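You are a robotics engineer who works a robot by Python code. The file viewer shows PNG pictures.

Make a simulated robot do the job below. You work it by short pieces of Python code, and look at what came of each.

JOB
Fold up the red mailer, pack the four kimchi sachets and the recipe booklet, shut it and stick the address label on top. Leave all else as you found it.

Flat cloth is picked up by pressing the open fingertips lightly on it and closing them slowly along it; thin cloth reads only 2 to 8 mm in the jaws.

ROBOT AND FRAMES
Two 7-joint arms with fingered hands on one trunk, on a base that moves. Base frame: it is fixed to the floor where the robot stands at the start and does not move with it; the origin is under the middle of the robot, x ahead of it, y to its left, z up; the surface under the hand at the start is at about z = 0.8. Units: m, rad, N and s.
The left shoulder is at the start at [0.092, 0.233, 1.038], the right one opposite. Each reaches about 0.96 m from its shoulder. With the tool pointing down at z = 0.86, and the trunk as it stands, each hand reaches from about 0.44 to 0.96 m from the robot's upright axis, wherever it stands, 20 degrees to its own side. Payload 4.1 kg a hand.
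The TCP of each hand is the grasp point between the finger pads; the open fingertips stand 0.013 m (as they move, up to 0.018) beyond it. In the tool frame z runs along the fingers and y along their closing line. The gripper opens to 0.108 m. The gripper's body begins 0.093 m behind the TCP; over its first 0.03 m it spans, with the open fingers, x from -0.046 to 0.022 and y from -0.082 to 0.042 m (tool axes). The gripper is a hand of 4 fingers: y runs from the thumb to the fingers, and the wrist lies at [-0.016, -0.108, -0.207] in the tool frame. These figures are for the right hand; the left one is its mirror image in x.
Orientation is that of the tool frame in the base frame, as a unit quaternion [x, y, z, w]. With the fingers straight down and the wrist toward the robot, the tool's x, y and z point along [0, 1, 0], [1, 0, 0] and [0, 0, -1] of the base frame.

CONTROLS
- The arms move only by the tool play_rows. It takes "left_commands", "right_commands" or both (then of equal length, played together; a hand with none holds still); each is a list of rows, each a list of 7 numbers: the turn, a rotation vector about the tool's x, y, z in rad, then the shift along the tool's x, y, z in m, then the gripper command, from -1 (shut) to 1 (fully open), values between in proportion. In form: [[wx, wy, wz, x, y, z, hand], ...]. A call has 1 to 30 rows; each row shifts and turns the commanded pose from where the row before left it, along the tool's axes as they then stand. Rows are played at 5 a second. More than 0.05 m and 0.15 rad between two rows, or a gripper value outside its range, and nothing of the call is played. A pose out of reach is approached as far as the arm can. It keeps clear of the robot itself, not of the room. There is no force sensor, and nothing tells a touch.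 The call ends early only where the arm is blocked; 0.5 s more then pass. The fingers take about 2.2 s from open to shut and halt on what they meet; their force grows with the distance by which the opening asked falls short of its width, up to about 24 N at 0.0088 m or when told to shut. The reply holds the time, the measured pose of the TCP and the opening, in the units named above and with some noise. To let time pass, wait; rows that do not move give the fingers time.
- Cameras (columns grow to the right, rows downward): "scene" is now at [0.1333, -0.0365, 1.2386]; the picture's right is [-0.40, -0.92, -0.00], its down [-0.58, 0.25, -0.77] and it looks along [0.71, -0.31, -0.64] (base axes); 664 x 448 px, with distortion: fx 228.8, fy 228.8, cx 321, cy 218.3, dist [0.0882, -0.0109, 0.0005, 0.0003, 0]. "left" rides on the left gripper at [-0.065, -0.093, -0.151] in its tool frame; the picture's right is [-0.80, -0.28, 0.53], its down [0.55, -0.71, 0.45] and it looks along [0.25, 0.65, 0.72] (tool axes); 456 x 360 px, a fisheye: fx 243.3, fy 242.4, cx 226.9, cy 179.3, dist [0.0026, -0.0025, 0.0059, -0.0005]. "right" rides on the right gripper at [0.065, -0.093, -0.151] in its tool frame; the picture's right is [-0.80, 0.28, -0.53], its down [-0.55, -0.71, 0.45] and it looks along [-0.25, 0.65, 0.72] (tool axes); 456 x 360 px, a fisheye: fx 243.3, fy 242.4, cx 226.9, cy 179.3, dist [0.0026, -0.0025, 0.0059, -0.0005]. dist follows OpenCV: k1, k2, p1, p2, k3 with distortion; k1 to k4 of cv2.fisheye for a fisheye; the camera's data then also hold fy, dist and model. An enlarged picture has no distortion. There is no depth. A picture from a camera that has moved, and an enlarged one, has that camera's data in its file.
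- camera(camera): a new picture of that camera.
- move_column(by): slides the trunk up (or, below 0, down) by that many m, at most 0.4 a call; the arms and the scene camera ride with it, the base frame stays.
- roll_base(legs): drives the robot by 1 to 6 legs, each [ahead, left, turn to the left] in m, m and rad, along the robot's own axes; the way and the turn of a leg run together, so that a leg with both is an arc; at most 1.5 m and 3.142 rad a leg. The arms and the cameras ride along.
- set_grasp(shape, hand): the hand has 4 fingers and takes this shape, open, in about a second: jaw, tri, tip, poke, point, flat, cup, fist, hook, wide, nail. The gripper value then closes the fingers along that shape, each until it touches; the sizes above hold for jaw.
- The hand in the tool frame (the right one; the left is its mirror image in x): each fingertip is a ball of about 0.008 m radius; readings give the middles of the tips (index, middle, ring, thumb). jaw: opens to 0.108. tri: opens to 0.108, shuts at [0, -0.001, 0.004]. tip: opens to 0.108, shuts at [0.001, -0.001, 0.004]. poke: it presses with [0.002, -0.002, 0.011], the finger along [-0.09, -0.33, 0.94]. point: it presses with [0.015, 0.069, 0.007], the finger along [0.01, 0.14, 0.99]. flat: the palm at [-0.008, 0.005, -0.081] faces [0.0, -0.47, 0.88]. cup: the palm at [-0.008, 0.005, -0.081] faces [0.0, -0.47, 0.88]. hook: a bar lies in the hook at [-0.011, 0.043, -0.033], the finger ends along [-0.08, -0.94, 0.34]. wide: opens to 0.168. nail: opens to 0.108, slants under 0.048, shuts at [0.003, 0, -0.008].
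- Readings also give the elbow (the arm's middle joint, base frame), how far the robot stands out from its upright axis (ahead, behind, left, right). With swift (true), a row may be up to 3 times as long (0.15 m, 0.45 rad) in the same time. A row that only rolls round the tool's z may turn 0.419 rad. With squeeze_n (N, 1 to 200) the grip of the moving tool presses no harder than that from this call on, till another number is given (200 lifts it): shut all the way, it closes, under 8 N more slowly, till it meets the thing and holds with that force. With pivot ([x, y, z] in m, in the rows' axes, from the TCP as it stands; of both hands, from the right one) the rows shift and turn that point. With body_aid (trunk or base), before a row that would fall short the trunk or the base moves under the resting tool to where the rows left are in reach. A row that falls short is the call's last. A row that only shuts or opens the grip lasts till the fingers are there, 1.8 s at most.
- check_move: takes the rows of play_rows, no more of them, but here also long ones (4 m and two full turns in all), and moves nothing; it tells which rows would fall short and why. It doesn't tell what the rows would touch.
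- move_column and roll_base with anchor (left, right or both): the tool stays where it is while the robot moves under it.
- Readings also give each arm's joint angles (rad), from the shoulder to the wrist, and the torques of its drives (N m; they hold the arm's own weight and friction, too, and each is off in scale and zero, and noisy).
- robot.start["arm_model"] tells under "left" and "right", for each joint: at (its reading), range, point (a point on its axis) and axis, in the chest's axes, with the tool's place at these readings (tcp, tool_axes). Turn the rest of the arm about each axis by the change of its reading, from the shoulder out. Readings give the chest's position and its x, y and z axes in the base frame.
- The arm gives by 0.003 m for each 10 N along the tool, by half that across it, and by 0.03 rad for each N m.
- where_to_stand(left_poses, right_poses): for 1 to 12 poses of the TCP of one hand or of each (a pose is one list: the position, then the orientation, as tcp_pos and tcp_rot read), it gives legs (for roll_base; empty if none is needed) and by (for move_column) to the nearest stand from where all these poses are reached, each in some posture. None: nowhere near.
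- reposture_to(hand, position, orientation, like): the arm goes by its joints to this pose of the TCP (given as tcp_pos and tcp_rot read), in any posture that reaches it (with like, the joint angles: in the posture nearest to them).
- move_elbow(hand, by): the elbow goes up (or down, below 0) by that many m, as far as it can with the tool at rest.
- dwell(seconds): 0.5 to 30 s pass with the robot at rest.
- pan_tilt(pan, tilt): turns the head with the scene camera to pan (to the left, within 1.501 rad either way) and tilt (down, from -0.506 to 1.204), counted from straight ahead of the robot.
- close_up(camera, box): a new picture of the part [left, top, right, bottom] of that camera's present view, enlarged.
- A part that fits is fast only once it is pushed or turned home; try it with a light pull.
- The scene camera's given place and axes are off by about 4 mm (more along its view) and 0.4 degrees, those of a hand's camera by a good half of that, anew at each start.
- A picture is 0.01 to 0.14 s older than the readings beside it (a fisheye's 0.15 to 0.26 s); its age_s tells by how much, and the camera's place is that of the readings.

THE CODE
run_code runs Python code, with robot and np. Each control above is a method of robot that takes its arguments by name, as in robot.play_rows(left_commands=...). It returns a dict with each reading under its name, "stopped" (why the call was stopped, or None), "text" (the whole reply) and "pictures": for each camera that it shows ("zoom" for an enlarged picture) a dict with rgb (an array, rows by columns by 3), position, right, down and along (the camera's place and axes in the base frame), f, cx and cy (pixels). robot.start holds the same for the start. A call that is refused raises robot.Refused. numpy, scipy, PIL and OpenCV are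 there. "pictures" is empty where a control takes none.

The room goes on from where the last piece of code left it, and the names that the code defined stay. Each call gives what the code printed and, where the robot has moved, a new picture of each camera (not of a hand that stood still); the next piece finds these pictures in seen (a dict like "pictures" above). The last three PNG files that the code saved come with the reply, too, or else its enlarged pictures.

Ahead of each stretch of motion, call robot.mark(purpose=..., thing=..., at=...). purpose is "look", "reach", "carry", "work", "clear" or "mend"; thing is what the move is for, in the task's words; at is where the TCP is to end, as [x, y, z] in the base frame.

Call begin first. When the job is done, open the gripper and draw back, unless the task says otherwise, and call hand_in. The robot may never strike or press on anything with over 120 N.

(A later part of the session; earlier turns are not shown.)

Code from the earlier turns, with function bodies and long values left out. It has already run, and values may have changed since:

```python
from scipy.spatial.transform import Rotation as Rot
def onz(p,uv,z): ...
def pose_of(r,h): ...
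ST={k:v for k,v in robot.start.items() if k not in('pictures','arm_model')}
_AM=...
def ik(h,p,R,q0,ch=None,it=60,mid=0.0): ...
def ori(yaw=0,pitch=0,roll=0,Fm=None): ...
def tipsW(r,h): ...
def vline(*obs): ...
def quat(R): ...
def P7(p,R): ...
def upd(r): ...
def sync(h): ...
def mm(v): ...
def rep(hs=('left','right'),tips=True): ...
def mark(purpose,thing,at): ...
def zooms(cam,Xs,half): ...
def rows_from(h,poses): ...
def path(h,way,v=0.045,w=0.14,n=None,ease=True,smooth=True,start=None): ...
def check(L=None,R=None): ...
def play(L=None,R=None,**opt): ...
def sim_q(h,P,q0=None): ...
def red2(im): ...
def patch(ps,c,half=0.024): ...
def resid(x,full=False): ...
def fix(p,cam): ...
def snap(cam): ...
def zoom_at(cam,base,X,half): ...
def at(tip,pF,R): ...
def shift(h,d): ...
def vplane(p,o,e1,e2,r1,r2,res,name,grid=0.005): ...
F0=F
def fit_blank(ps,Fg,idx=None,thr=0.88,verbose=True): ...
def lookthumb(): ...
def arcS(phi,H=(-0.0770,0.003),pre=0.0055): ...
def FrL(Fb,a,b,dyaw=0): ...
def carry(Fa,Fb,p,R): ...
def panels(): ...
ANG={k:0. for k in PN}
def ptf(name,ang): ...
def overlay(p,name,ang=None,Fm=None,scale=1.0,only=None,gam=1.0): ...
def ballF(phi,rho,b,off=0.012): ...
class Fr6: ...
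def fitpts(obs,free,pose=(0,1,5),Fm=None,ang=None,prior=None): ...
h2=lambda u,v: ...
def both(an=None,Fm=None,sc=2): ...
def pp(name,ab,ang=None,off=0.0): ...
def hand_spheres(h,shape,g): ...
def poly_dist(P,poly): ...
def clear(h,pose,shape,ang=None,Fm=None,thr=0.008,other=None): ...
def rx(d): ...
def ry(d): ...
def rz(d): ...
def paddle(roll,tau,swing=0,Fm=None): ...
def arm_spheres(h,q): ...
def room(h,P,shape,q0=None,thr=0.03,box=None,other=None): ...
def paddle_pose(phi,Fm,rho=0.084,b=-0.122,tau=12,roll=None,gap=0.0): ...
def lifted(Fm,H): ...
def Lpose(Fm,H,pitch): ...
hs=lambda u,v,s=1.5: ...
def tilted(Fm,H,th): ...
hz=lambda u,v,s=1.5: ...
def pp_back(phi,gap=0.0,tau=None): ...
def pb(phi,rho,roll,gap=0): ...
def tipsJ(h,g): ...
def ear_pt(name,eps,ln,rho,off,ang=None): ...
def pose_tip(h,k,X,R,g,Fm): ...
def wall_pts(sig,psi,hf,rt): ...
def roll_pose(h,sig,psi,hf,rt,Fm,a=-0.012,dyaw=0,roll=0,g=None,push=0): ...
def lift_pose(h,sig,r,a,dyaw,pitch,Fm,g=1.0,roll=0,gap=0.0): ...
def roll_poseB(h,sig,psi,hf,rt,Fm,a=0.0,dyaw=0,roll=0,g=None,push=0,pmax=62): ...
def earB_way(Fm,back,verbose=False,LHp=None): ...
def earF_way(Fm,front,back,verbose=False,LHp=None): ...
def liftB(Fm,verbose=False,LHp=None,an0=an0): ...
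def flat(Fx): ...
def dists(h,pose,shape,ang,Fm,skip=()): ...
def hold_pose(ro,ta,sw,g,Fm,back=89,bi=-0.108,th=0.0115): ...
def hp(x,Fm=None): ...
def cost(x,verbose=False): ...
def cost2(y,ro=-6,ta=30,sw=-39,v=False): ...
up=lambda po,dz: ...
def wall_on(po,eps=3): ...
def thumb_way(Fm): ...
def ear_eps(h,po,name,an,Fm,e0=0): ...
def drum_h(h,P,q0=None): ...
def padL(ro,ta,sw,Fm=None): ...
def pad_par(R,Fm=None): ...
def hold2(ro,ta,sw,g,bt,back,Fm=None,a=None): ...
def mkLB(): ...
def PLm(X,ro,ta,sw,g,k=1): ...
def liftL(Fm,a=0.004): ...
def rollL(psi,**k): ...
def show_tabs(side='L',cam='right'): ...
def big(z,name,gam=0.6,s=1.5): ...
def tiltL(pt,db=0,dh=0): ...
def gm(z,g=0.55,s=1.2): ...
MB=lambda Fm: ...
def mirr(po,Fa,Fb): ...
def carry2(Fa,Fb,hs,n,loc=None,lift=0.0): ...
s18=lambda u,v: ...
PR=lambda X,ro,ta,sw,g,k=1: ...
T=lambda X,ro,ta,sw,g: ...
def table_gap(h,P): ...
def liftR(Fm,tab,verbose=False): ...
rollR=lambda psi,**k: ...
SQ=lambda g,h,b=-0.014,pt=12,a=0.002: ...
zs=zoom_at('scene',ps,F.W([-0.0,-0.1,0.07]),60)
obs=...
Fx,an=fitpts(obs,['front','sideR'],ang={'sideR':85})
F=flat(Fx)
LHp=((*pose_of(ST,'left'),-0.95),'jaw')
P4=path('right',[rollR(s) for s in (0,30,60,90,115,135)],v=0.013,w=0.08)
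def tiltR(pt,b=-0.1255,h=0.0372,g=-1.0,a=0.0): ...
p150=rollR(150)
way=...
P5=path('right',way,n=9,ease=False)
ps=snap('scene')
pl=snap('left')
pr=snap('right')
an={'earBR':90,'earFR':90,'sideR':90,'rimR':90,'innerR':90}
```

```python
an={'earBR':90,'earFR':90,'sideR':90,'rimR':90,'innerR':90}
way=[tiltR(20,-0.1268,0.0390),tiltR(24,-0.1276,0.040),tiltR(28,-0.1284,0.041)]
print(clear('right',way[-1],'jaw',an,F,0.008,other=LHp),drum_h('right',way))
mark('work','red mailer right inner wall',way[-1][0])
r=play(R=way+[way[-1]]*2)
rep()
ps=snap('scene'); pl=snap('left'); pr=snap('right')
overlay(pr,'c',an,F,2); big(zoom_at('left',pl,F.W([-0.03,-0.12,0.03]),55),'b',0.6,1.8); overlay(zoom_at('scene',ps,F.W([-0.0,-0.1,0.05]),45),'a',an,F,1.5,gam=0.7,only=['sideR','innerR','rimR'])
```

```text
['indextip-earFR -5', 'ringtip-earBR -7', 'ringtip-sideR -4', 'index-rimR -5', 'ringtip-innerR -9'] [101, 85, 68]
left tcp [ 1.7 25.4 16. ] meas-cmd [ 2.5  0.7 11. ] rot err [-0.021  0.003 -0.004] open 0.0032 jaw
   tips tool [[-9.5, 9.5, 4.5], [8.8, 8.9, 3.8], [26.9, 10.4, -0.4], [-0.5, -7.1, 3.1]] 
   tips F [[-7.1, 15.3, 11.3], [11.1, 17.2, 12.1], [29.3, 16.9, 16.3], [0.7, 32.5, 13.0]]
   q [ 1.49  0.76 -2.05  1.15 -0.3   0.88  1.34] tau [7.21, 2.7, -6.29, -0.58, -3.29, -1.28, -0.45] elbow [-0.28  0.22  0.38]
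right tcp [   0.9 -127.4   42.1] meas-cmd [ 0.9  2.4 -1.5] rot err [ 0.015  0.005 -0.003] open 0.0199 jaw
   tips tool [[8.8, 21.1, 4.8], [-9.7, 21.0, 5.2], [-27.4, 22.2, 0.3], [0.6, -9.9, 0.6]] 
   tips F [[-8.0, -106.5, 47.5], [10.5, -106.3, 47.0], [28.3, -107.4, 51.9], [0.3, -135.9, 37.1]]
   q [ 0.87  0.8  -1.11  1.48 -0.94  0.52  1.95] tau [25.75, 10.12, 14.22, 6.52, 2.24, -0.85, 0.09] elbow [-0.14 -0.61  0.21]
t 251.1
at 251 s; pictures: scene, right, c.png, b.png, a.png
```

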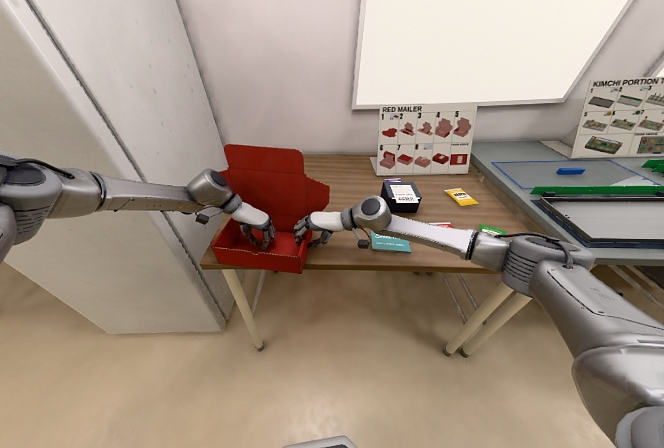

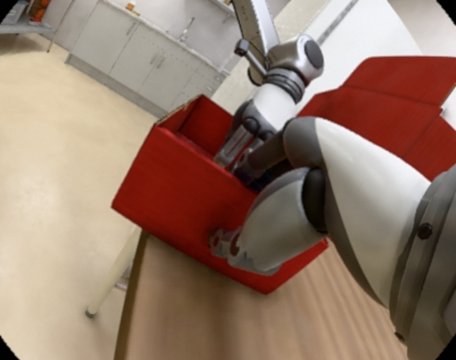

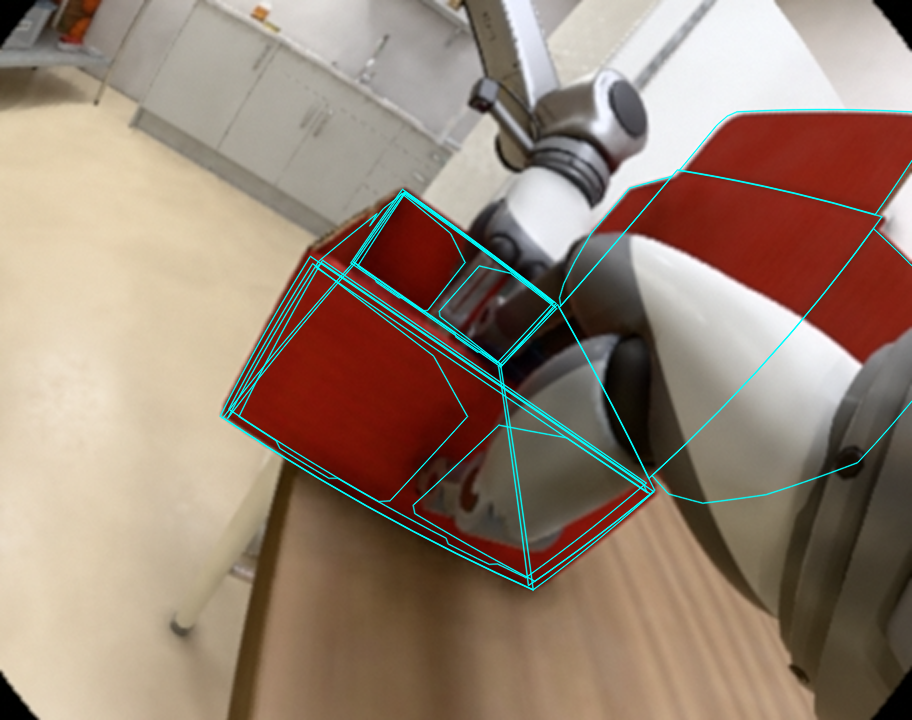

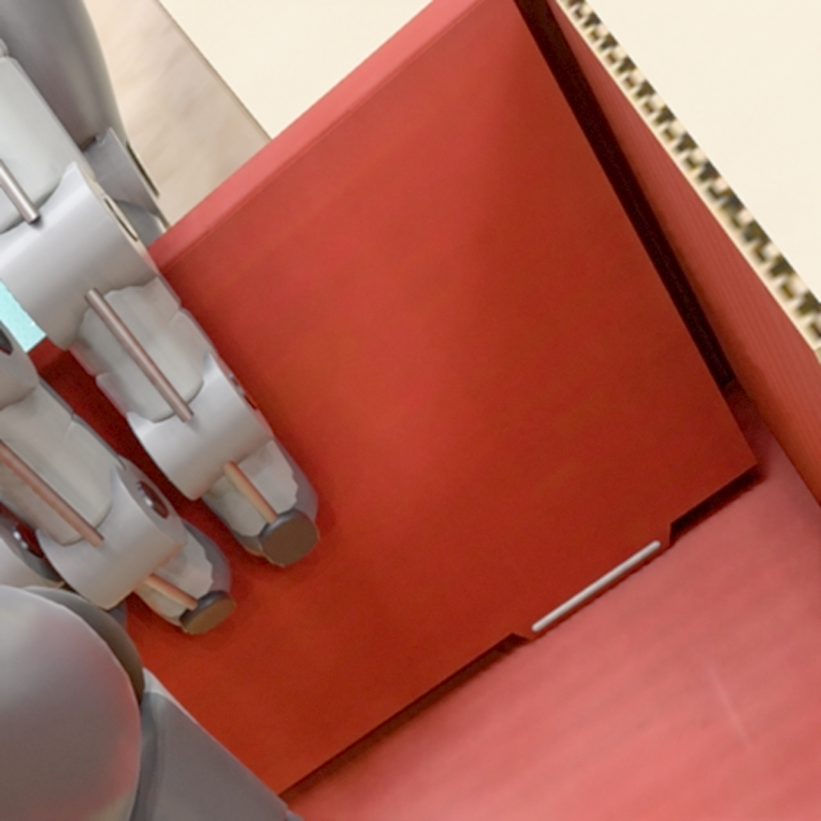

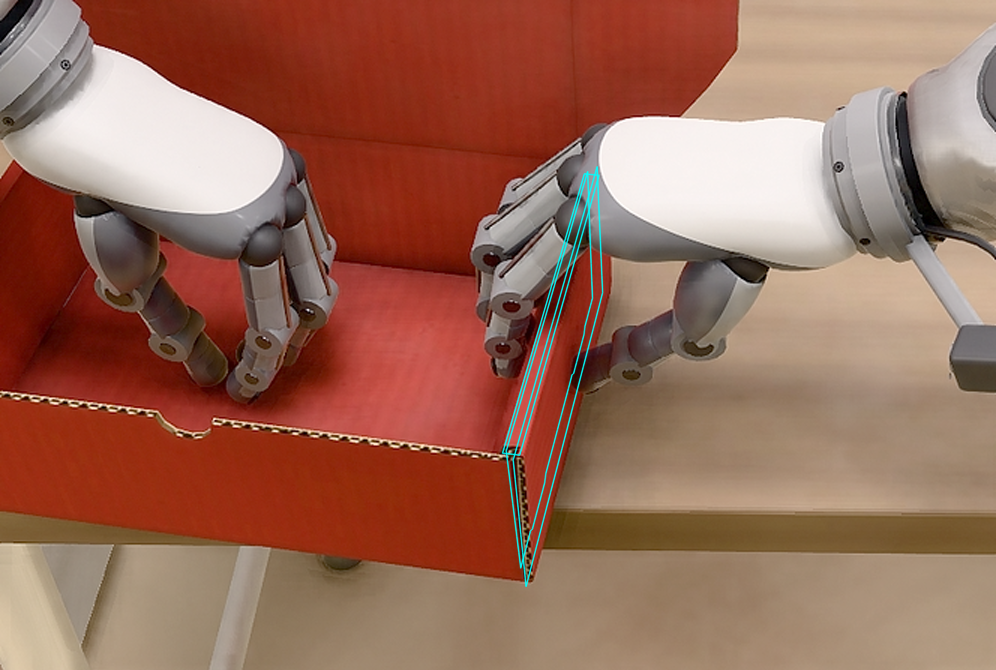

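```python
zl=zoom_at('left',pl,F.W([-0.03,-0.12,0.03]),55)
obs=[(zl,s18(756,463),'innerR',(-0.0762,-0.2895),-0.003),(zl,s18(670,527),'innerR',(-0.058,-0.2895),-0.003),(zl,s18(512,632),'innerR',(-0.028,-0.2895),-0.003)]
for uv,ab in (((660,545),None),((534,630),None),((756,463),None)):
    print(mm(F.L(onz(zl,s18(*uv),0.8005+0.0045))))
p,R=pose_of(ST,'right')
print(clear('right',(p,R,-0.5),'jaw',{'sideR':90,'rimR':90,'innerR':80},F,0.012))
for pt,h in ((-4,0.024),(14,0.026)):
    po=tiltR(pt,-0.122,h,-0.6); print(pt,mm(F.L(po[0]+tipsJ('right',po[2])@po[1].T)).tolist(),clear('right',po,'jaw',{'sideR':90,'rimR':90,'innerR':80},F,0.012,other=LHp))
room('right',[tiltR(10,-0.122,0.03,-0.4),tiltR(-4,-0.122,0.024,-0.6)],'jaw',box={})
pr=snap('right'); big(zoom_at('right',pr,F.W([-0.04,-0.125,0.075]),40),'c',0.6,1.8)
ps=snap('scene'); big(zoom_at('scene',ps,F.W([-0.03,-0.125,0.06]),26),'a',0.7,1.5)
```

```text
[-55.5 -99.2   4.5]
[-29.9 -99.9   4.5]
[ -75.4 -102.5    4.5]
['thumbtip-earFR 7', 'thumbtip-earBR 6', 'thumbtip-sideR 7', 'index-rimR 3', 'ringtip-innerR -1']
-4 [[-9.0, -103.5, 21.7], [10.0, -103.3, 21.7], [28.0, -103.0, 25.7], [0.6, -141.3, 25.6]] ['indextip-base 11', 'thumbtip-earFR 2', 'thumbtip-earBR 2', 'thumb-sideR 1', 'thumb-rimR 1', 'midtip-innerR -1']
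14 [[-9.0, -103.7, 29.5], [10.0, -103.5, 29.6], [28.0, -104.5, 33.5], [0.6, -140.9, 21.5]] ['thumbtip-earFR 2', 'thumbtip-earBR 2', 'thumbtip-sideR 2', 'index-rimR 11', 'ringtip-innerR -1']
right rows 2 ik err 0.0000 q [ 1.38  0.72 -1.61  1.37 -1.2   0.67  2.54] {'table': (0.026, 'mid', 1), 'dustR': (0.012, 'drum', 1)}
at 251 s; pictures: c.png, a.png
```

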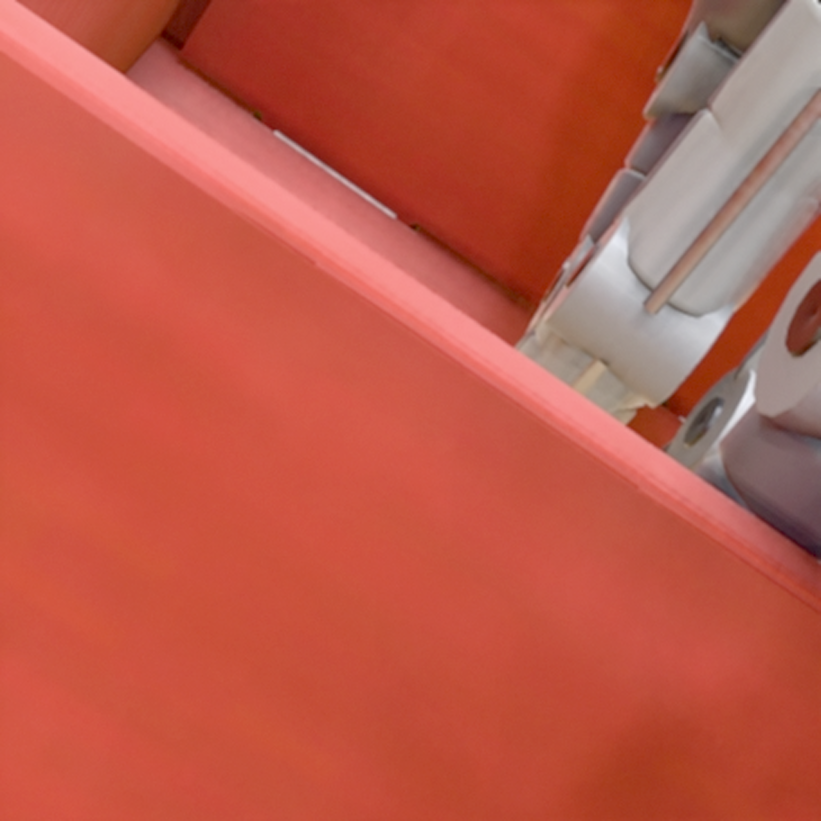

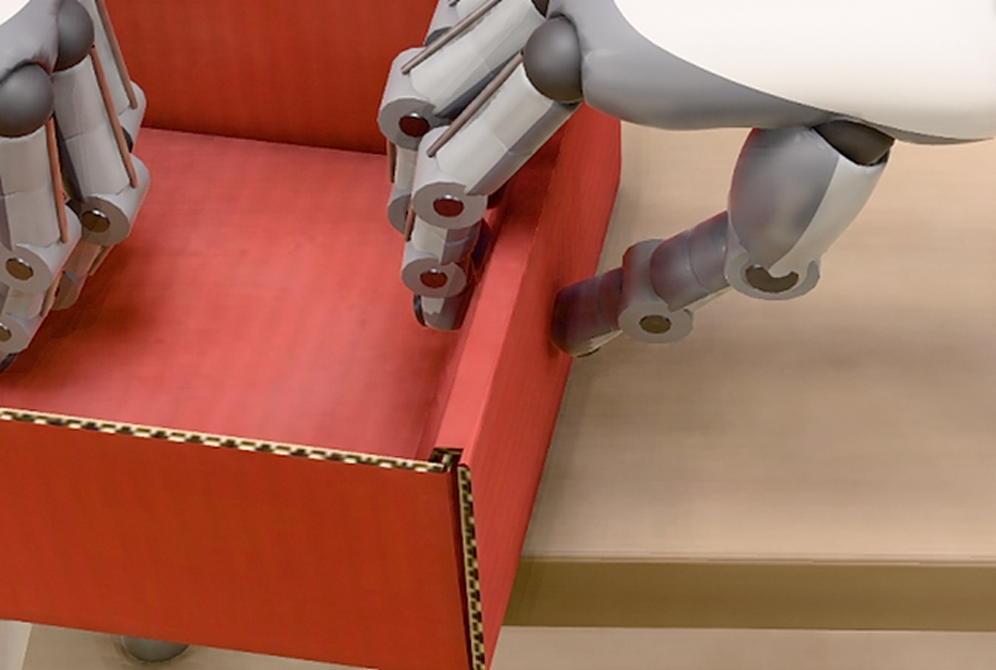

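```python
way=[tiltR(24,-0.1215,0.040,-0.38,a=-0.001),tiltR(17,-0.1185,0.036,-0.38,a=-0.002),tiltR(10,-0.117,0.031,-0.38,a=-0.004),tiltR(3,-0.116,0.026,-0.38,a=-0.005),tiltR(-3,-0.116,0.023,-0.40,a=-0.006),tiltR(-3,-0.1185,0.023,-0.7,a=-0.006),tiltR(-3,-0.121,0.023,-1,a=-0.006)]
mark('mend','red mailer right inner wall',way[-1][0])
r=play(R=way+[way[-1]]*2)
rep()
def showR():
    global ps,pl,pr,zl
    ps=snap('scene'); pl=snap('left'); pr=snap('right')
    zl=zoom_at('left',pl,F.W([-0.03,-0.12,0.03]),55); big(zl,'b',0.6,1.8); big(zoom_at('scene',ps,F.W([-0.03,-0.11,0.05]),34),'a',0.7,1.5)
showR()
```

```text
left tcp [ 1.3 24.8 16. ] meas-cmd [ 2.2  0.1 11. ] rot err [-0.021  0.003  0.   ] open 0.0041 jaw
   tips tool [[-9.0, 9.5, 3.9], [8.8, 8.9, 3.8], [26.9, 10.4, -0.4], [-0.9, -10.1, 2.6]] 
   tips F [[-7.0, 14.8, 11.9], [10.7, 16.6, 12.1], [28.9, 16.2, 16.3], [-0.2, 34.8, 13.5]]
   q [ 1.49  0.76 -2.05  1.15 -0.3   0.88  1.34] tau [7.9, 2.51, -6.05, -0.65, -3.19, -1.4, -0.32] elbow [-0.28  0.22  0.38]
right tcp [  -5.4 -123.1   25.9] meas-cmd [ 0.6 -2.3 -0.1] rot err [0.006 0.    0.001] open 0.0240 jaw
   tips tool [[8.2, 16.4, 2.9], [-10.0, 17.7, 2.0], [-26.4, 17.6, 0.8], [0.7, -13.7, 2.0]] 
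   tips F [[-13.6, -106.9, 22.0], [4.6, -105.6, 22.9], [21.0, -105.6, 24.1], [-6.1, -136.9, 24.7]]
   q [ 1.38  0.73 -1.6   1.4  -1.23  0.66  2.57] tau [26.48, 3.99, 12.63, 2.28, 2.01, -1.74, 0.05] elbow [-0.07 -0.52  0.34]
t 253.4
at 254 s; pictures: scene, right, b.png, a.png
```

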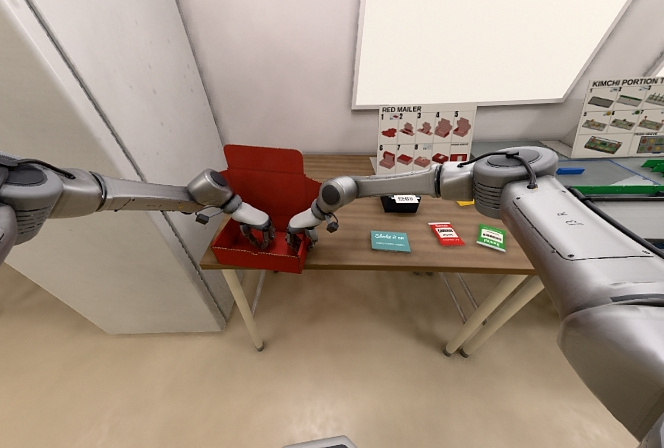

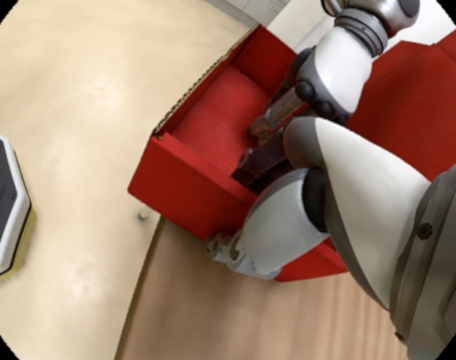

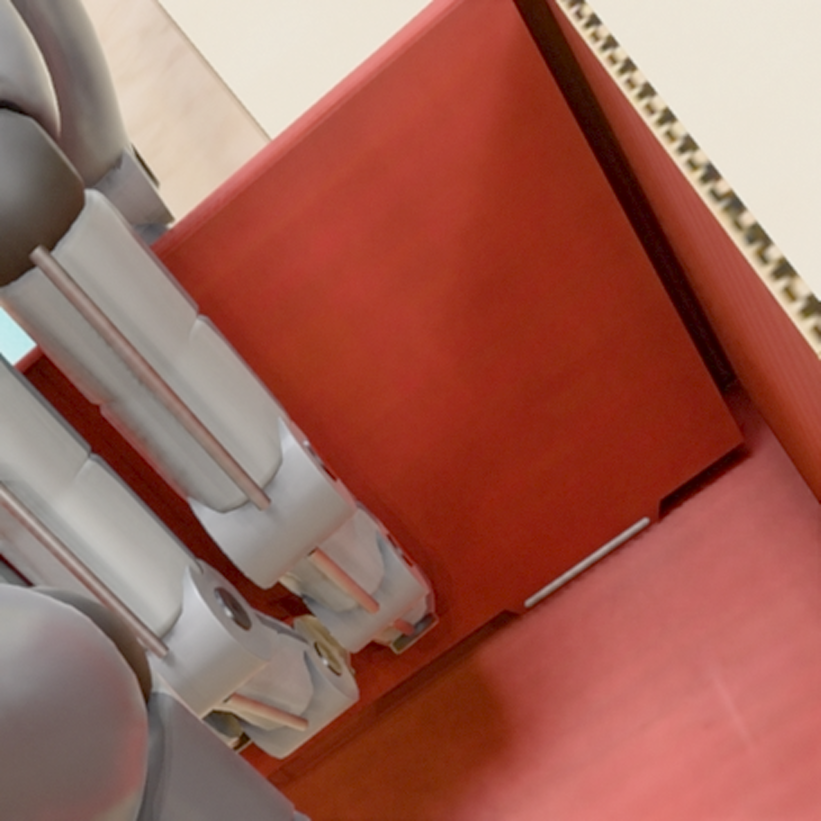

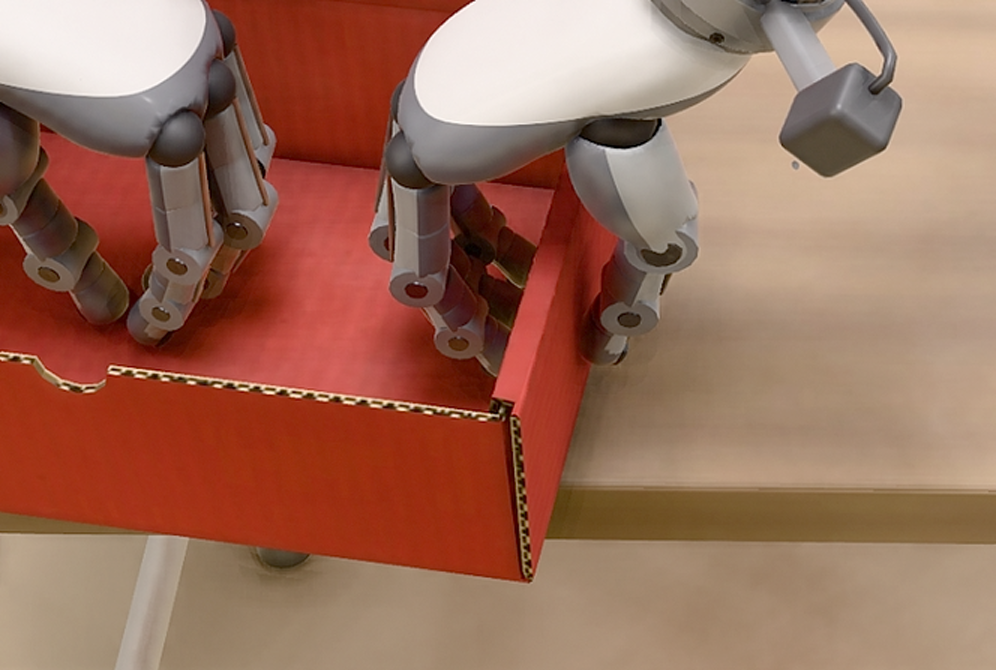

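```python
way=[tiltR(2,-0.1235,0.0235,a=-0.006),tiltR(7,-0.1255,0.024,a=-0.006),tiltR(12,-0.1272,0.0245,a=-0.006),tiltR(17,-0.1285,0.025,a=-0.006)]
mark('work','red mailer right inner wall',way[-1][0])
r=play(R=way+[way[-1]]*2)
rep(); showR()
```

```text
left tcp [-0.3 25.1 15.6] meas-cmd [ 0.5  0.4 10.6] rot err [-0.023  0.001  0.   ] open 0.0042 jaw
   tips tool [[-8.2, 8.5, 4.2], [8.8, 8.9, 3.8], [26.9, 10.4, -0.4], [0.2, -9.6, 2.6]] 
   tips F [[-7.9, 16.1, 11.3], [9.1, 16.8, 11.7], [27.2, 16.5, 15.9], [-0.8, 34.7, 13.1]]
   q [ 1.49  0.76 -2.05  1.15 -0.3   0.88  1.34] tau [6.45, 1.69, -4.75, -0.45, -3.05, -1.6, -0.31] elbow [-0.28  0.21  0.38]
right tcp [  -5.2 -128.6   28.4] meas-cmd [0.8 0.8 0.5] rot err [ 0.007  0.003 -0.006] open 0.0120 jaw
   tips tool [[8.3, 12.8, 3.8], [-10.1, 14.2, 3.2], [-27.6, 14.1, 0.2], [0.7, -7.2, 1.0]] 
   tips F [[-13.6, -115.3, 28.4], [4.8, -114.0, 29.4], [22.3, -114.9, 32.2], [-5.8, -135.2, 25.4]]
   q [ 1.06  0.83 -1.33  1.48 -1.05  0.5   2.18] tau [26.64, 6.38, 14.0, 5.09, 2.25, -0.99, 0.09] elbow [-0.11 -0.59  0.26]
t 255.3
at 255 s; pictures: scene, right, b.png, a.png
```

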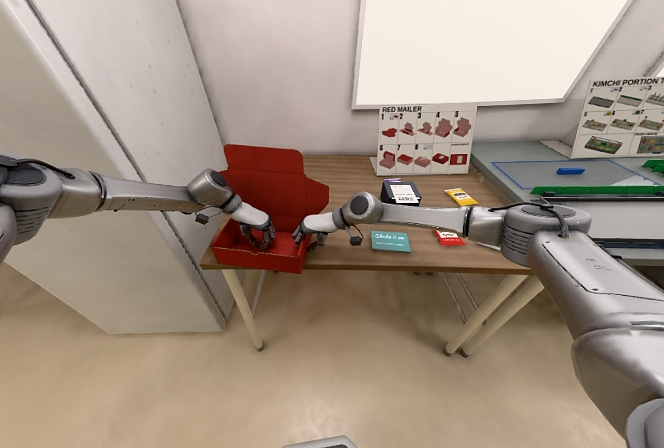

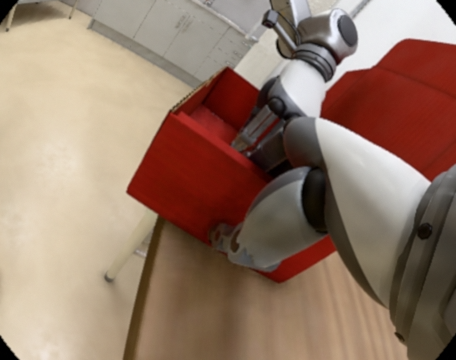

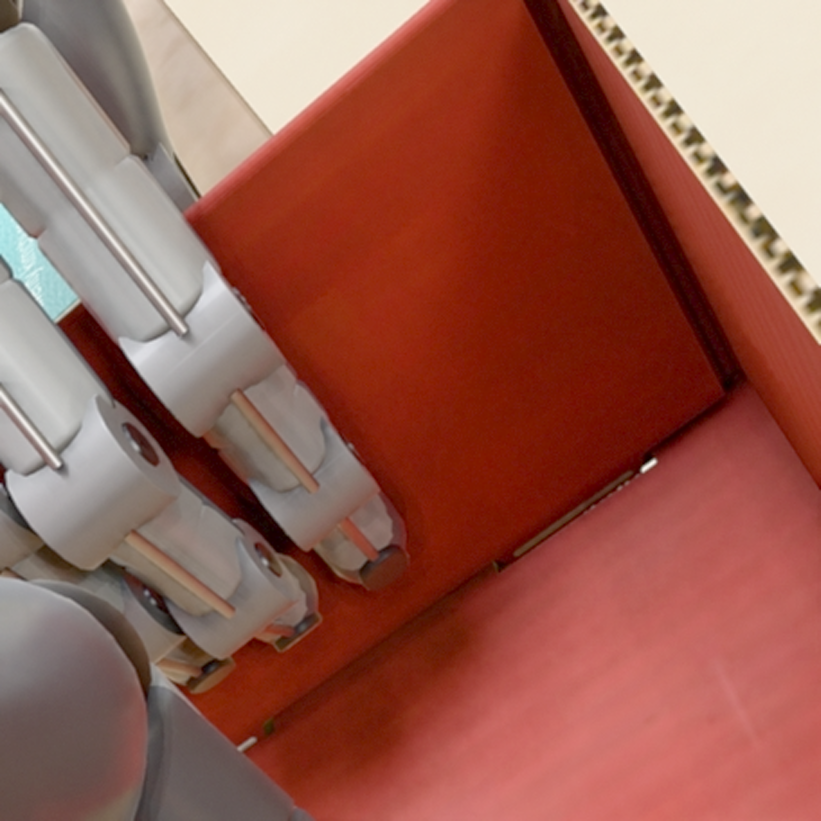

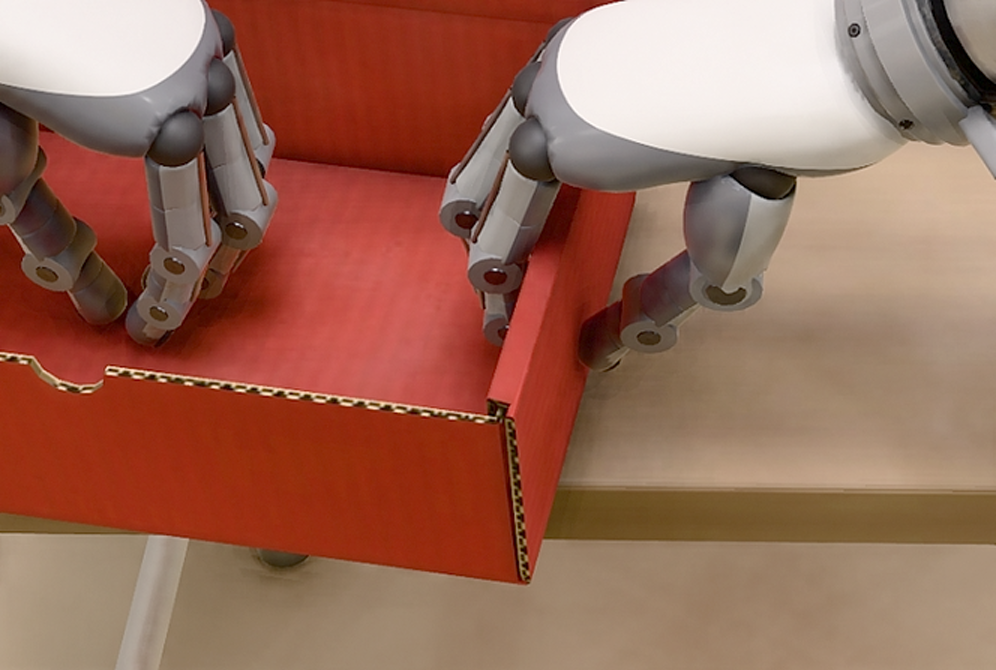

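```python
way=[tiltR(13,-0.1285,0.023,a=-0.006),tiltR(9,-0.1288,0.021,a=-0.006),tiltR(5,-0.129,0.019,a=-0.006),tiltR(1,-0.129,0.017,a=-0.006),tiltR(-2,-0.129,0.016,a=-0.006)]
mark('work','red mailer right inner wall',way[-1][0])
r=play(R=way+[way[-1]]*2)
rep(); showR(); big(zoom_at('left',pl,F.W([-0.043,-0.122,0.004]),22),'c',0.5,1.8)
```

```text
left tcp [ 0.4 26.9 15.4] meas-cmd [ 1.3  2.2 10.4] rot err [-0.019  0.    -0.004] open 0.0019 jaw
   tips tool [[-8.9, 9.2, 4.1], [8.8, 8.9, 3.8], [26.9, 10.4, -0.4], [-1.7, -9.3, 3.1]] 
   tips F [[-7.8, 17.2, 11.1], [9.8, 18.7, 11.5], [28.0, 18.5, 15.6], [-1.9, 36.1, 12.4]]
   q [ 1.49  0.76 -2.05  1.14 -0.29  0.88  1.34] tau [7.1, 1.3, -5.29, 0.92, -2.81, -1.24, -0.37] elbow [-0.28  0.21  0.38]
right tcp [  -4.3 -127.    27.2] meas-cmd [1.7 1.9 8.2] rot err [-0.001 -0.007 -0.007] open 0.0128 jaw
   tips tool [[8.2, 11.8, 3.2], [-9.8, 12.8, 1.5], [-27.1, 12.0, -0.7], [1.2, -8.1, 0.7]] 
   tips F [[-12.5, -115.4, 23.6], [5.5, -114.2, 25.3], [22.8, -114.8, 27.7], [-5.4, -135.2, 26.8]]
   q [ 1.36  0.75 -1.59  1.41 -1.21  0.63  2.53] tau [20.49, 5.07, 7.51, 1.63, 0.61, -0.4, -0.11] elbow [-0.08 -0.53  0.34]
t 257.2
at 257 s; pictures: scene, right, b.png, a.png, c.png
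```

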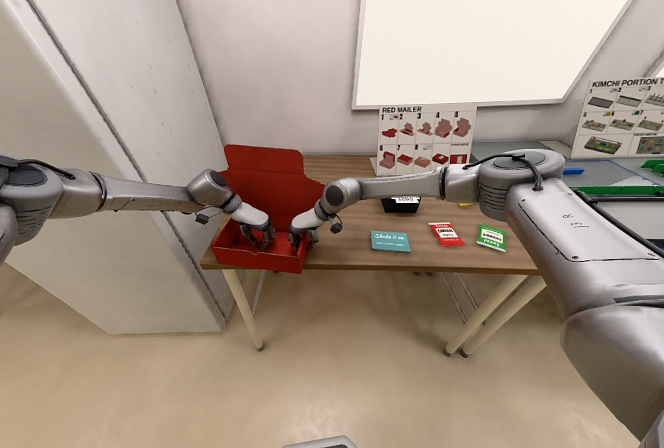

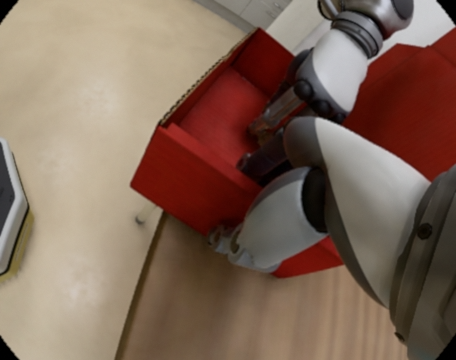

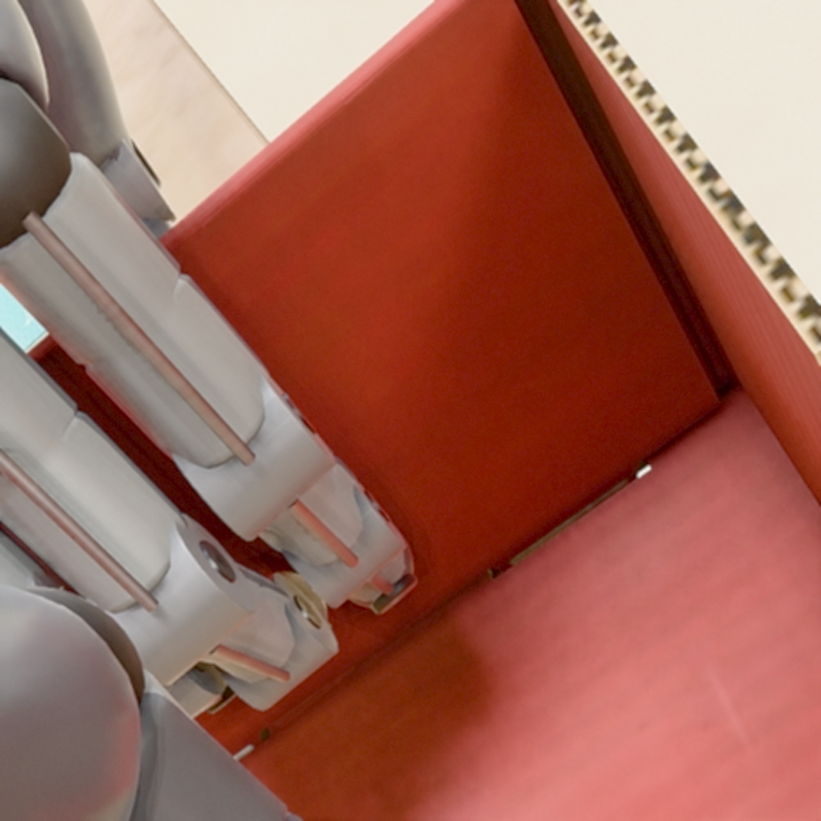

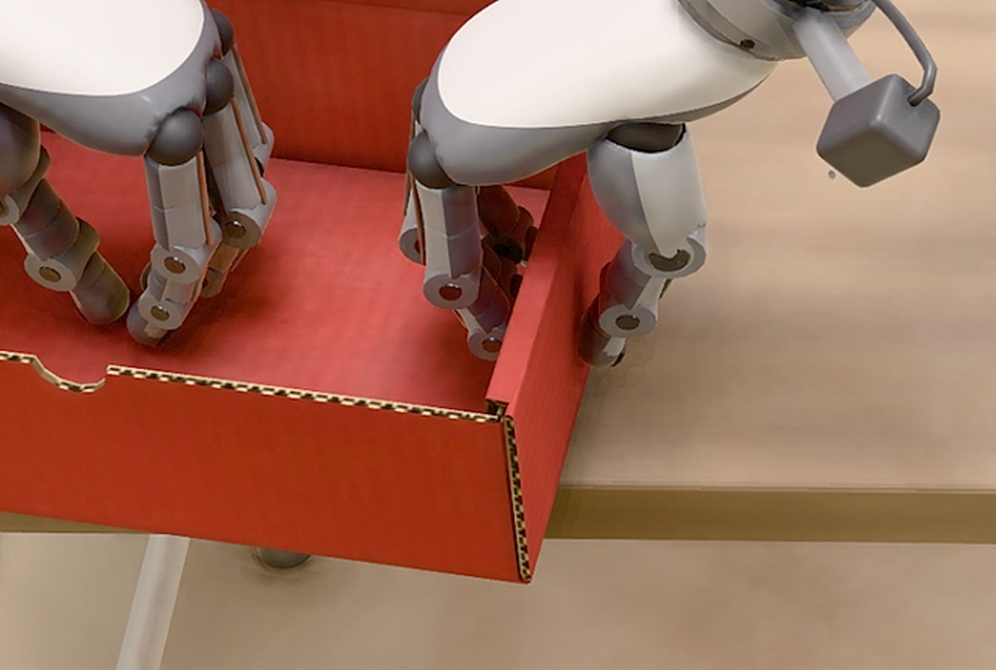

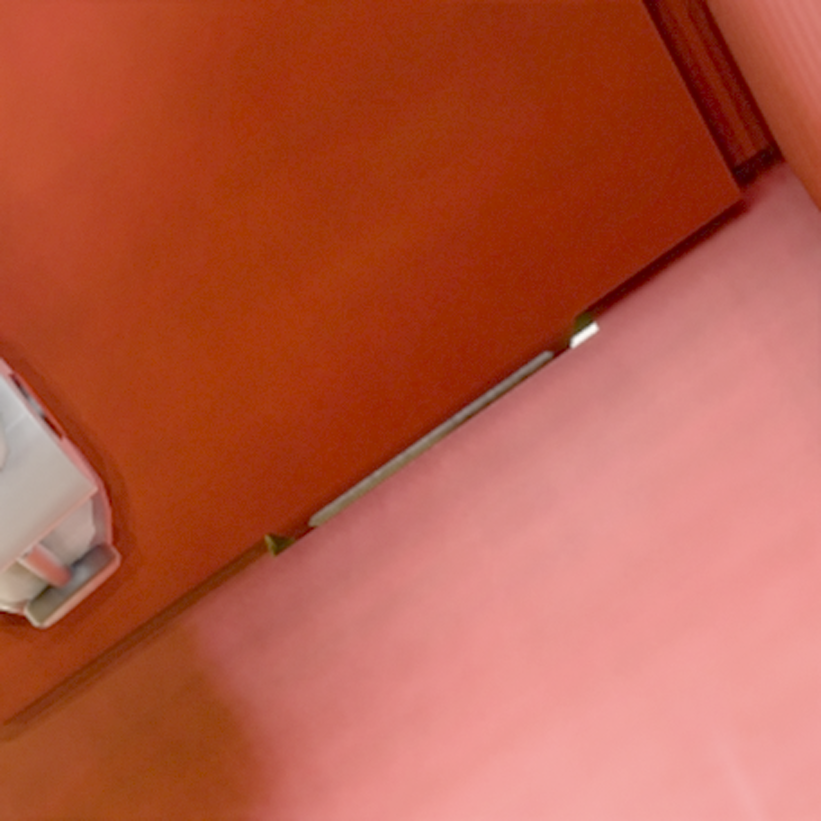

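```python
ANG.update(sideR=90,rimR=90,innerR=90,earFR=90,earBR=90,earFL=90,earBL=90,front=88)
print({k:v for k,v in ST.items() if not k.startswith(('left','right'))})
for h in ('left','right'): print(h,_AM[h]['rg'].round(2).tolist())
```

```text
{'stopped': None, 'text': 't: 0.0\nleft_tcp_pos: [0.6741, 0.0226, 1.0505]\nleft_tcp_rot: [0.707, 0.707, 0.0, -0.001]\nleft_opening: 0.1075\nleft_shape: jaw\nleft_fingertips: [[-0.0085, 0.0606, 0.0043], [0.0101, 0.0612, 0.0043], [0.0274, 0.0618, -0.0003], [0.0072, -0.0611, 0.0018]]\nleft_joint angles: [1.515, 0.555, -0.757, 1.747, 0.993, -1.934, 1.222]\nleft_joint torques: [23.59, 5.17, 7.57, 1.78, -1.46, 0.29, 0.03]\nleft_elbow: [0.4678, 0.3036, 1.063]\nright_tcp_pos: [0.4424, -0.5104, 1.0692]\nright_tcp_rot: [0.707, 0.707, -0.001, -0.001]\nright_opening: 0.1075\nright_shape: jaw\nright_fingertips: [[0.0093, 0.0614, 0.004], [-0.0098, 0.0615, 0.0042], [-0.0283, 0.0619, -0.0002], [-0.0074, -0.0607, 0.0015]]\nright_joint angles: [0.449, 2.564, -0.75, 1.861, -0.436, 0.719, 2.7]\nright_joint torques: [5.04, 14.08, 7.5, -5.19, 1.38, -0.82, -0.07]\nright_elbow: [0.0036, -0.4681, 1.3177]\ntrunk travel left (down, up): [-0.525, 0.415]\nrobot x, y, heading: [-0.005, -0.0013, 0.002]\nstands out: [0.756, 0.289, 0.375, 0.64]\nchest position: [0.0027, -0.0016, 1.0175]\nchest axes: [[1.0, 0.0, -0.0032], [0.0, 1.0, 0.0016], [0.0032, -0.0016, 1.0]]\nhead pan, tilt: [-0.41, 0.684]', 't': 257.2, 'trunk travel left (down, up)': [-0.664, 0.276], 'robot x, y, heading': [-0.1969, -0.0428, 0.01], 'stands out': [0.745, 0.289, 0.466, 0.472], 'chest position': [-0.2006, -0.0421, 1.1575], 'chest axes': [[1.0, 0.0044, -0.0004], [-0.0044, 1.0, 0.0009], [0.0005, -0.0009, 1.0]], 'head pan, tilt': [-0.122, 0.719], 'stopped in row 15 (right hand)': 'the arm was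 blocked; the commanded pose is now the measured one'}
left [[-1.15, 2.97], [-0.4, 2.57], [-2.57, 2.57], [0.03, 2.51], [-2.86, 2.86], [-2.01, 2.01], [-3.0, 3.0]]
right [[-1.15, 2.97], [-0.4, 2.57], [-2.57, 2.57], [0.03, 2.51], [-2.86, 2.86], [-2.01, 2.01], [-3.0, 3.0]]
at 257 s; pictures: none, as the robot has not moved
```

```python
def stand_ch(a,b,yaw,dz):
    o=F0.W([a,b,0]); y=F0.yaw+np.radians(yaw)
    return (np.array([o[0],o[1],1.1575+dz]),Rot.from_euler('z',y).as_matrix())
def flap_pose(h,th,Fm,r=0.048,hh=0.178,off=0.011,ta=18,sw=-22,g=0.6):
    t=np.radians(th); X=np.array([0.0813-r*np.sin(t)+off*np.cos(t),-0.117-r*np.cos(t)-off*np.sin(t),hh])
    if h=='right': return pose_tip(h,1,X,paddle(0,ta,sw,Fm),g,Fm)
    return pose_tip(h,1,X*[1,-1,1],padL(0,ta,sw,Fm),g,Fm)
def keyposes(Fp):
    K={}
    K['R book']=('right',F0.W([-0.2,-0.305,0.012]),ori(-6,0,0,F0))
    K['R red']=('right',F0.W([-0.16,-0.503,0.012]),ori(92,-5,0,F0))
    K['R green']=('right',F0.W([-0.17,-0.643,0.012]),ori(62,-5,0,F0))
    K['R yellow']=('right',F0.W([0.061,-0.64,0.012]),ori(103,-5,0,F0))
    K['R purple']=('right',F0.W([0.145,-0.40,0.012]),ori(97,-5,0,F0))
    K['R purple-']=('right',F0.W([0.145,-0.40,0.012]),ori(-83,-5,0,F0))
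    K['R yellow-']=('right',F0.W([0.061,-0.64,0.012]),ori(-77,-5,0,F0))
    K['R box']=('right',Fp.W([0,0.04,0.015]),ori(90,0,0,Fp))
    K['R box-']=('right',Fp.W([0,0.04,0.015]),ori(-90,0,0,Fp))
    K['R boxhi']=('right',Fp.W([0,-0.04,0.12]),ori(90,0,0,Fp))
    K['R hold']=('right',Fp.W([0.081,0.06,0.28]),ori(0,20,0,Fp))
    K['L hold']=('left',Fp.W([0.081,-0.04,0.248]),ori(0,-5,0,Fp))
    K['L tuck']=('left',Fp.W([0.075,-0.04,0.243]),ori(0,80,0,Fp))
    K['L close0']=('left',Fp.W([0.06,0.0,0.24]),ori(0,-20,0,Fp))
    K['L close1']=('left',Fp.W([-0.07,0.0,0.11]),ori(0,25,0,Fp))
    for h in('left','right'):
        for th in (0,150): po=flap_pose(h,th,Fp); K[h[0].upper()+' flap%d'%th]=(h,po[0],po[1])
    K['R rim']=('right',Fp.W([-0.04,-0.126,0.093]),ori(90,20,0,Fp))
    K['R label']=('right',F0.W([-0.065,-0.378,0.0755]),ori(0,55,0,F0))
    K['R label2']=('right',Fp.W([-0.045,-0.02,0.09]),ori(0,55,0,Fp))
    return K
def evalstand(st,Fp,only=None):
    ch=stand_ch(*st); out=[]
    for k,(h,p,R) in keyposes(Fp).items():
        if only and not any(o in k for o in only): continue
        q,e,P=ik(h,p,R,ST[h+'_joint angles'],ch,it=120,mid=0.1); rg=_AM[h]['rg']; m=np.minimum(q-rg[:,0],rg[:,1]-q)
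        print('  %-10s err %.3f margin %.2f j%d q %s elbow %s'%(k,e,m.min(),m.argmin()+1,q.round(1),F0.L(P[3]).round(2)))
Fp=FrL(F0,-0.14,-0.08,0)
for st in ((-0.73,-0.20,0,0.0),(-0.75,-0.15,0,0.10)):
    print(st); evalstand(st,Fp)
```

```text
(-0.73, -0.2, 0, 0.0)
  R book     err 0.000 margin 0.22 j4 q [ 1.2  0.9 -1.7  2.3  0.5 -1.5  2. ] elbow [-0.32 -0.64  0.31]
  R red      err 0.000 margin 1.00 j6 q [ 1.   1.2 -1.4  1.4 -1.   1.   1.7] elbow [-0.42 -0.74  0.33]
  R green    err 0.000 margin 1.10 j4 q [ 0.9  1.4 -1.4  1.4 -0.8  0.8  1.8] elbow [-0.5  -0.79  0.36]
  R yellow   err 0.092 margin 0.03 j3 q [ 1.4  0.7 -2.5  0.4  0.2  1.5  0.8] elbow [-0.3  -0.6   0.32]
  R purple   err 0.104 margin 0.03 j3 q [ 1.3  0.4 -2.5  0.1  0.3  1.4  1.2] elbow [-0.27 -0.47  0.27]
  R purple-  err 0.054 margin 0.45 j4 q [ 1.5  0.2 -1.9  0.5  1.6 -1.4  2.1] elbow [-0.26 -0.39  0.31]
  R yellow-  err 0.000 margin 0.73 j6 q [ 1.3  0.8 -1.7  1.   1.3 -1.3  2. ] elbow [-0.3  -0.6   0.33]
  R box      err 0.000 margin 0.70 j7 q [ 1.4  0.3 -1.6  1.1 -1.   0.7  2.3] elbow [-0.26 -0.44  0.31]
  R box-     err 0.000 margin 0.12 j2 q [ 1.7 -0.3 -1.9  0.8  1.8 -1.7  2.9] elbow [-0.34 -0.2   0.34]
  R boxhi    err 0.000 margin 0.68 j7 q [ 1.6  0.6 -1.6  1.4 -0.9  0.7  2.3] elbow [-0.27 -0.52  0.4 ]
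  R hold     err 0.000 margin 0.71 j6 q [ 2.   0.3 -1.8  1.7  1.  -1.3  2. ] elbow [-0.3  -0.36  0.53]
  L hold     err 0.117 margin 0.03 j3 q [ 2.2  0.8 -2.5  1.6 -0.2  0.3  3. ] elbow [-0.35  0.14  0.61]
  L tuck     err 0.000 margin 0.69 j4 q [ 0.5  0.4 -0.7  1.8 -1.3 -0.9  1.6] elbow [-0.46  0.15  0.04]
  L close0   err 0.114 margin 0.03 j3 q [ 2.1  0.8 -2.5  1.4 -0.2  0.7  3. ] elbow [-0.34  0.14  0.59]
  L close1   err 0.000 margin 0.05 j4 q [ 0.7  0.8 -1.2  2.5 -0.2 -1.8  1.5] elbow [-0.41  0.26  0.15]
  L flap0    err 0.000 margin 0.61 j4 q [ 1.   1.5 -1.5  1.9  0.9  0.4  1.9] elbow [-0.5   0.39  0.38]
  L flap150  err 0.000 margin 0.34 j4 q [ 0.5  1.3 -0.8  2.2  1.  -0.1  1.6] elbow [-0.54  0.4   0.27]
  R flap0    err 0.000 margin 0.45 j4 q [ 0.7  0.9 -0.9  2.1  0.5 -0.4  2. ] elbow [-0.43 -0.7   0.18]
  R flap150  err 0.000 margin 0.36 j4 q [ 0.6  0.7 -0.9  2.1  0.3 -0.7  2. ] elbow [-0.42 -0.63  0.12]
  R rim      err 0.000 margin 0.86 j4 q [ 1.1  0.9 -1.4  1.6 -0.8  0.6  1.9] elbow [-0.34 -0.66  0.3 ]
  R label    err 0.000 margin 0.06 j2 q [ 0.1 -0.3  0.3  1.9 -2.4  0.4  2.1] elbow [-0.6  -0.32 -0.  ]
  R label2   err 0.064 margin 0.03 j5 q [-0.3 -0.4 -0.4  1.9 -2.8 -0.1  2.4] elbow [-0.73 -0.29  0.01]
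(-0.75, -0.15, 0, 0.1)
  R book     err 0.000 margin 0.45 j4 q [ 0.9  0.9 -1.6  2.1  0.2 -1.3  1.9] elbow [-0.4  -0.62  0.32]
  R red      err 0.000 margin 0.97 j6 q [ 0.9  1.1 -1.3  1.1 -0.9  1.   1.4] elbow [-0.43 -0.67  0.36]
  R green    err 0.000 margin 1.01 j4 q [ 0.7  1.2 -1.3  1.  -0.7  0.9  1.5] elbow [-0.5  -0.72  0.38]
  R yellow   err 0.153 margin 0.03 j3 q [ 1.2  0.7 -2.5  0.4  0.3  1.4  0.6] elbow [-0.33 -0.56  0.38]
  R purple   err 0.149 margin 0.03 j3 q [ 1.2  0.4 -2.5  0.1  0.3  1.4  1.1] elbow [-0.31 -0.44  0.33]
  R purple-  err 0.089 margin 0.05 j4 q [ 1.3  0.1 -2.   0.1  1.6 -1.2  1.9] elbow [-0.32 -0.32  0.32]
  R yellow-  err 0.024 margin 0.36 j4 q [ 1.2  0.5 -2.   0.4  1.6 -1.   1.7] elbow [-0.31 -0.48  0.35]
  R box      err 0.000 margin 0.72 j2 q [ 1.2  0.3 -1.5  0.9 -1.1  0.7  2.1] elbow [-0.31 -0.4   0.33]
  R box-     err 0.000 margin 0.12 j2 q [ 1.4 -0.3 -1.8  0.6  1.5 -1.7  2.8] elbow [-0.36 -0.17  0.35]
  R boxhi    err 0.000 margin 0.84 j7 q [ 1.3  0.6 -1.5  1.3 -1.   0.8  2.2] elbow [-0.3  -0.5   0.41]
  R hold     err 0.000 margin 0.65 j6 q [ 1.7  0.4 -1.7  1.7  0.7 -1.4  2. ] elbow [-0.28 -0.36  0.53]
  L hold     err 0.000 margin 0.72 j4 q [ 1.7  0.7 -1.7  1.8  1.1 -1.1  1.6] elbow [-0.3   0.19  0.56]
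  L tuck     err 0.000 margin 0.67 j2 q [ 0.4  0.3 -0.8  1.5 -1.6 -0.9  1.9] elbow [-0.49  0.16  0.13]
  L close0   err 0.107 margin 0.03 j3 q [ 2.   0.7 -2.5  1.4 -0.1  0.4  3. ] elbow [-0.32  0.16  0.64]
  L close1   err 0.000 margin 0.34 j4 q [ 0.7  0.7 -1.4  2.2 -0.3 -1.6  1.6] elbow [-0.43  0.27  0.23]
  L flap0    err 0.000 margin 0.73 j4 q [ 0.8  1.3 -1.3  1.8  0.9  0.3  1.7] elbow [-0.49  0.42  0.39]
  L flap150  err 0.000 margin 0.51 j4 q [ 0.4  1.  -0.8  2.   0.8 -0.1  1.6] elbow [-0.53  0.4   0.27]
  R flap0    err 0.000 margin 0.69 j4 q [ 0.6  0.9 -1.   1.8  0.4 -0.1  2. ] elbow [-0.48 -0.66  0.27]
  R flap150  err 0.000 margin 0.56 j4 q [ 0.5  0.7 -0.9  1.9  0.2 -0.3  2. ] elbow [-0.49 -0.61  0.21]
  R rim      err 0.000 margin 1.07 j4 q [ 0.9  0.8 -1.2  1.4 -0.8  0.7  1.7] elbow [-0.39 -0.61  0.32]
  R label    err 0.000 margin 0.66 j2 q [ 0.1  0.3 -0.2  1.5 -1.7 -0.2  1.9] elbow [-0.62 -0.48  0.09]
  R label2   err 0.000 margin 0.37 j2 q [ 0.  -0.  -0.8  1.5 -1.6 -0.8  1.6] elbow [-0.65 -0.35  0.08]
at 257 s; pictures: none, as the robot has not moved
```

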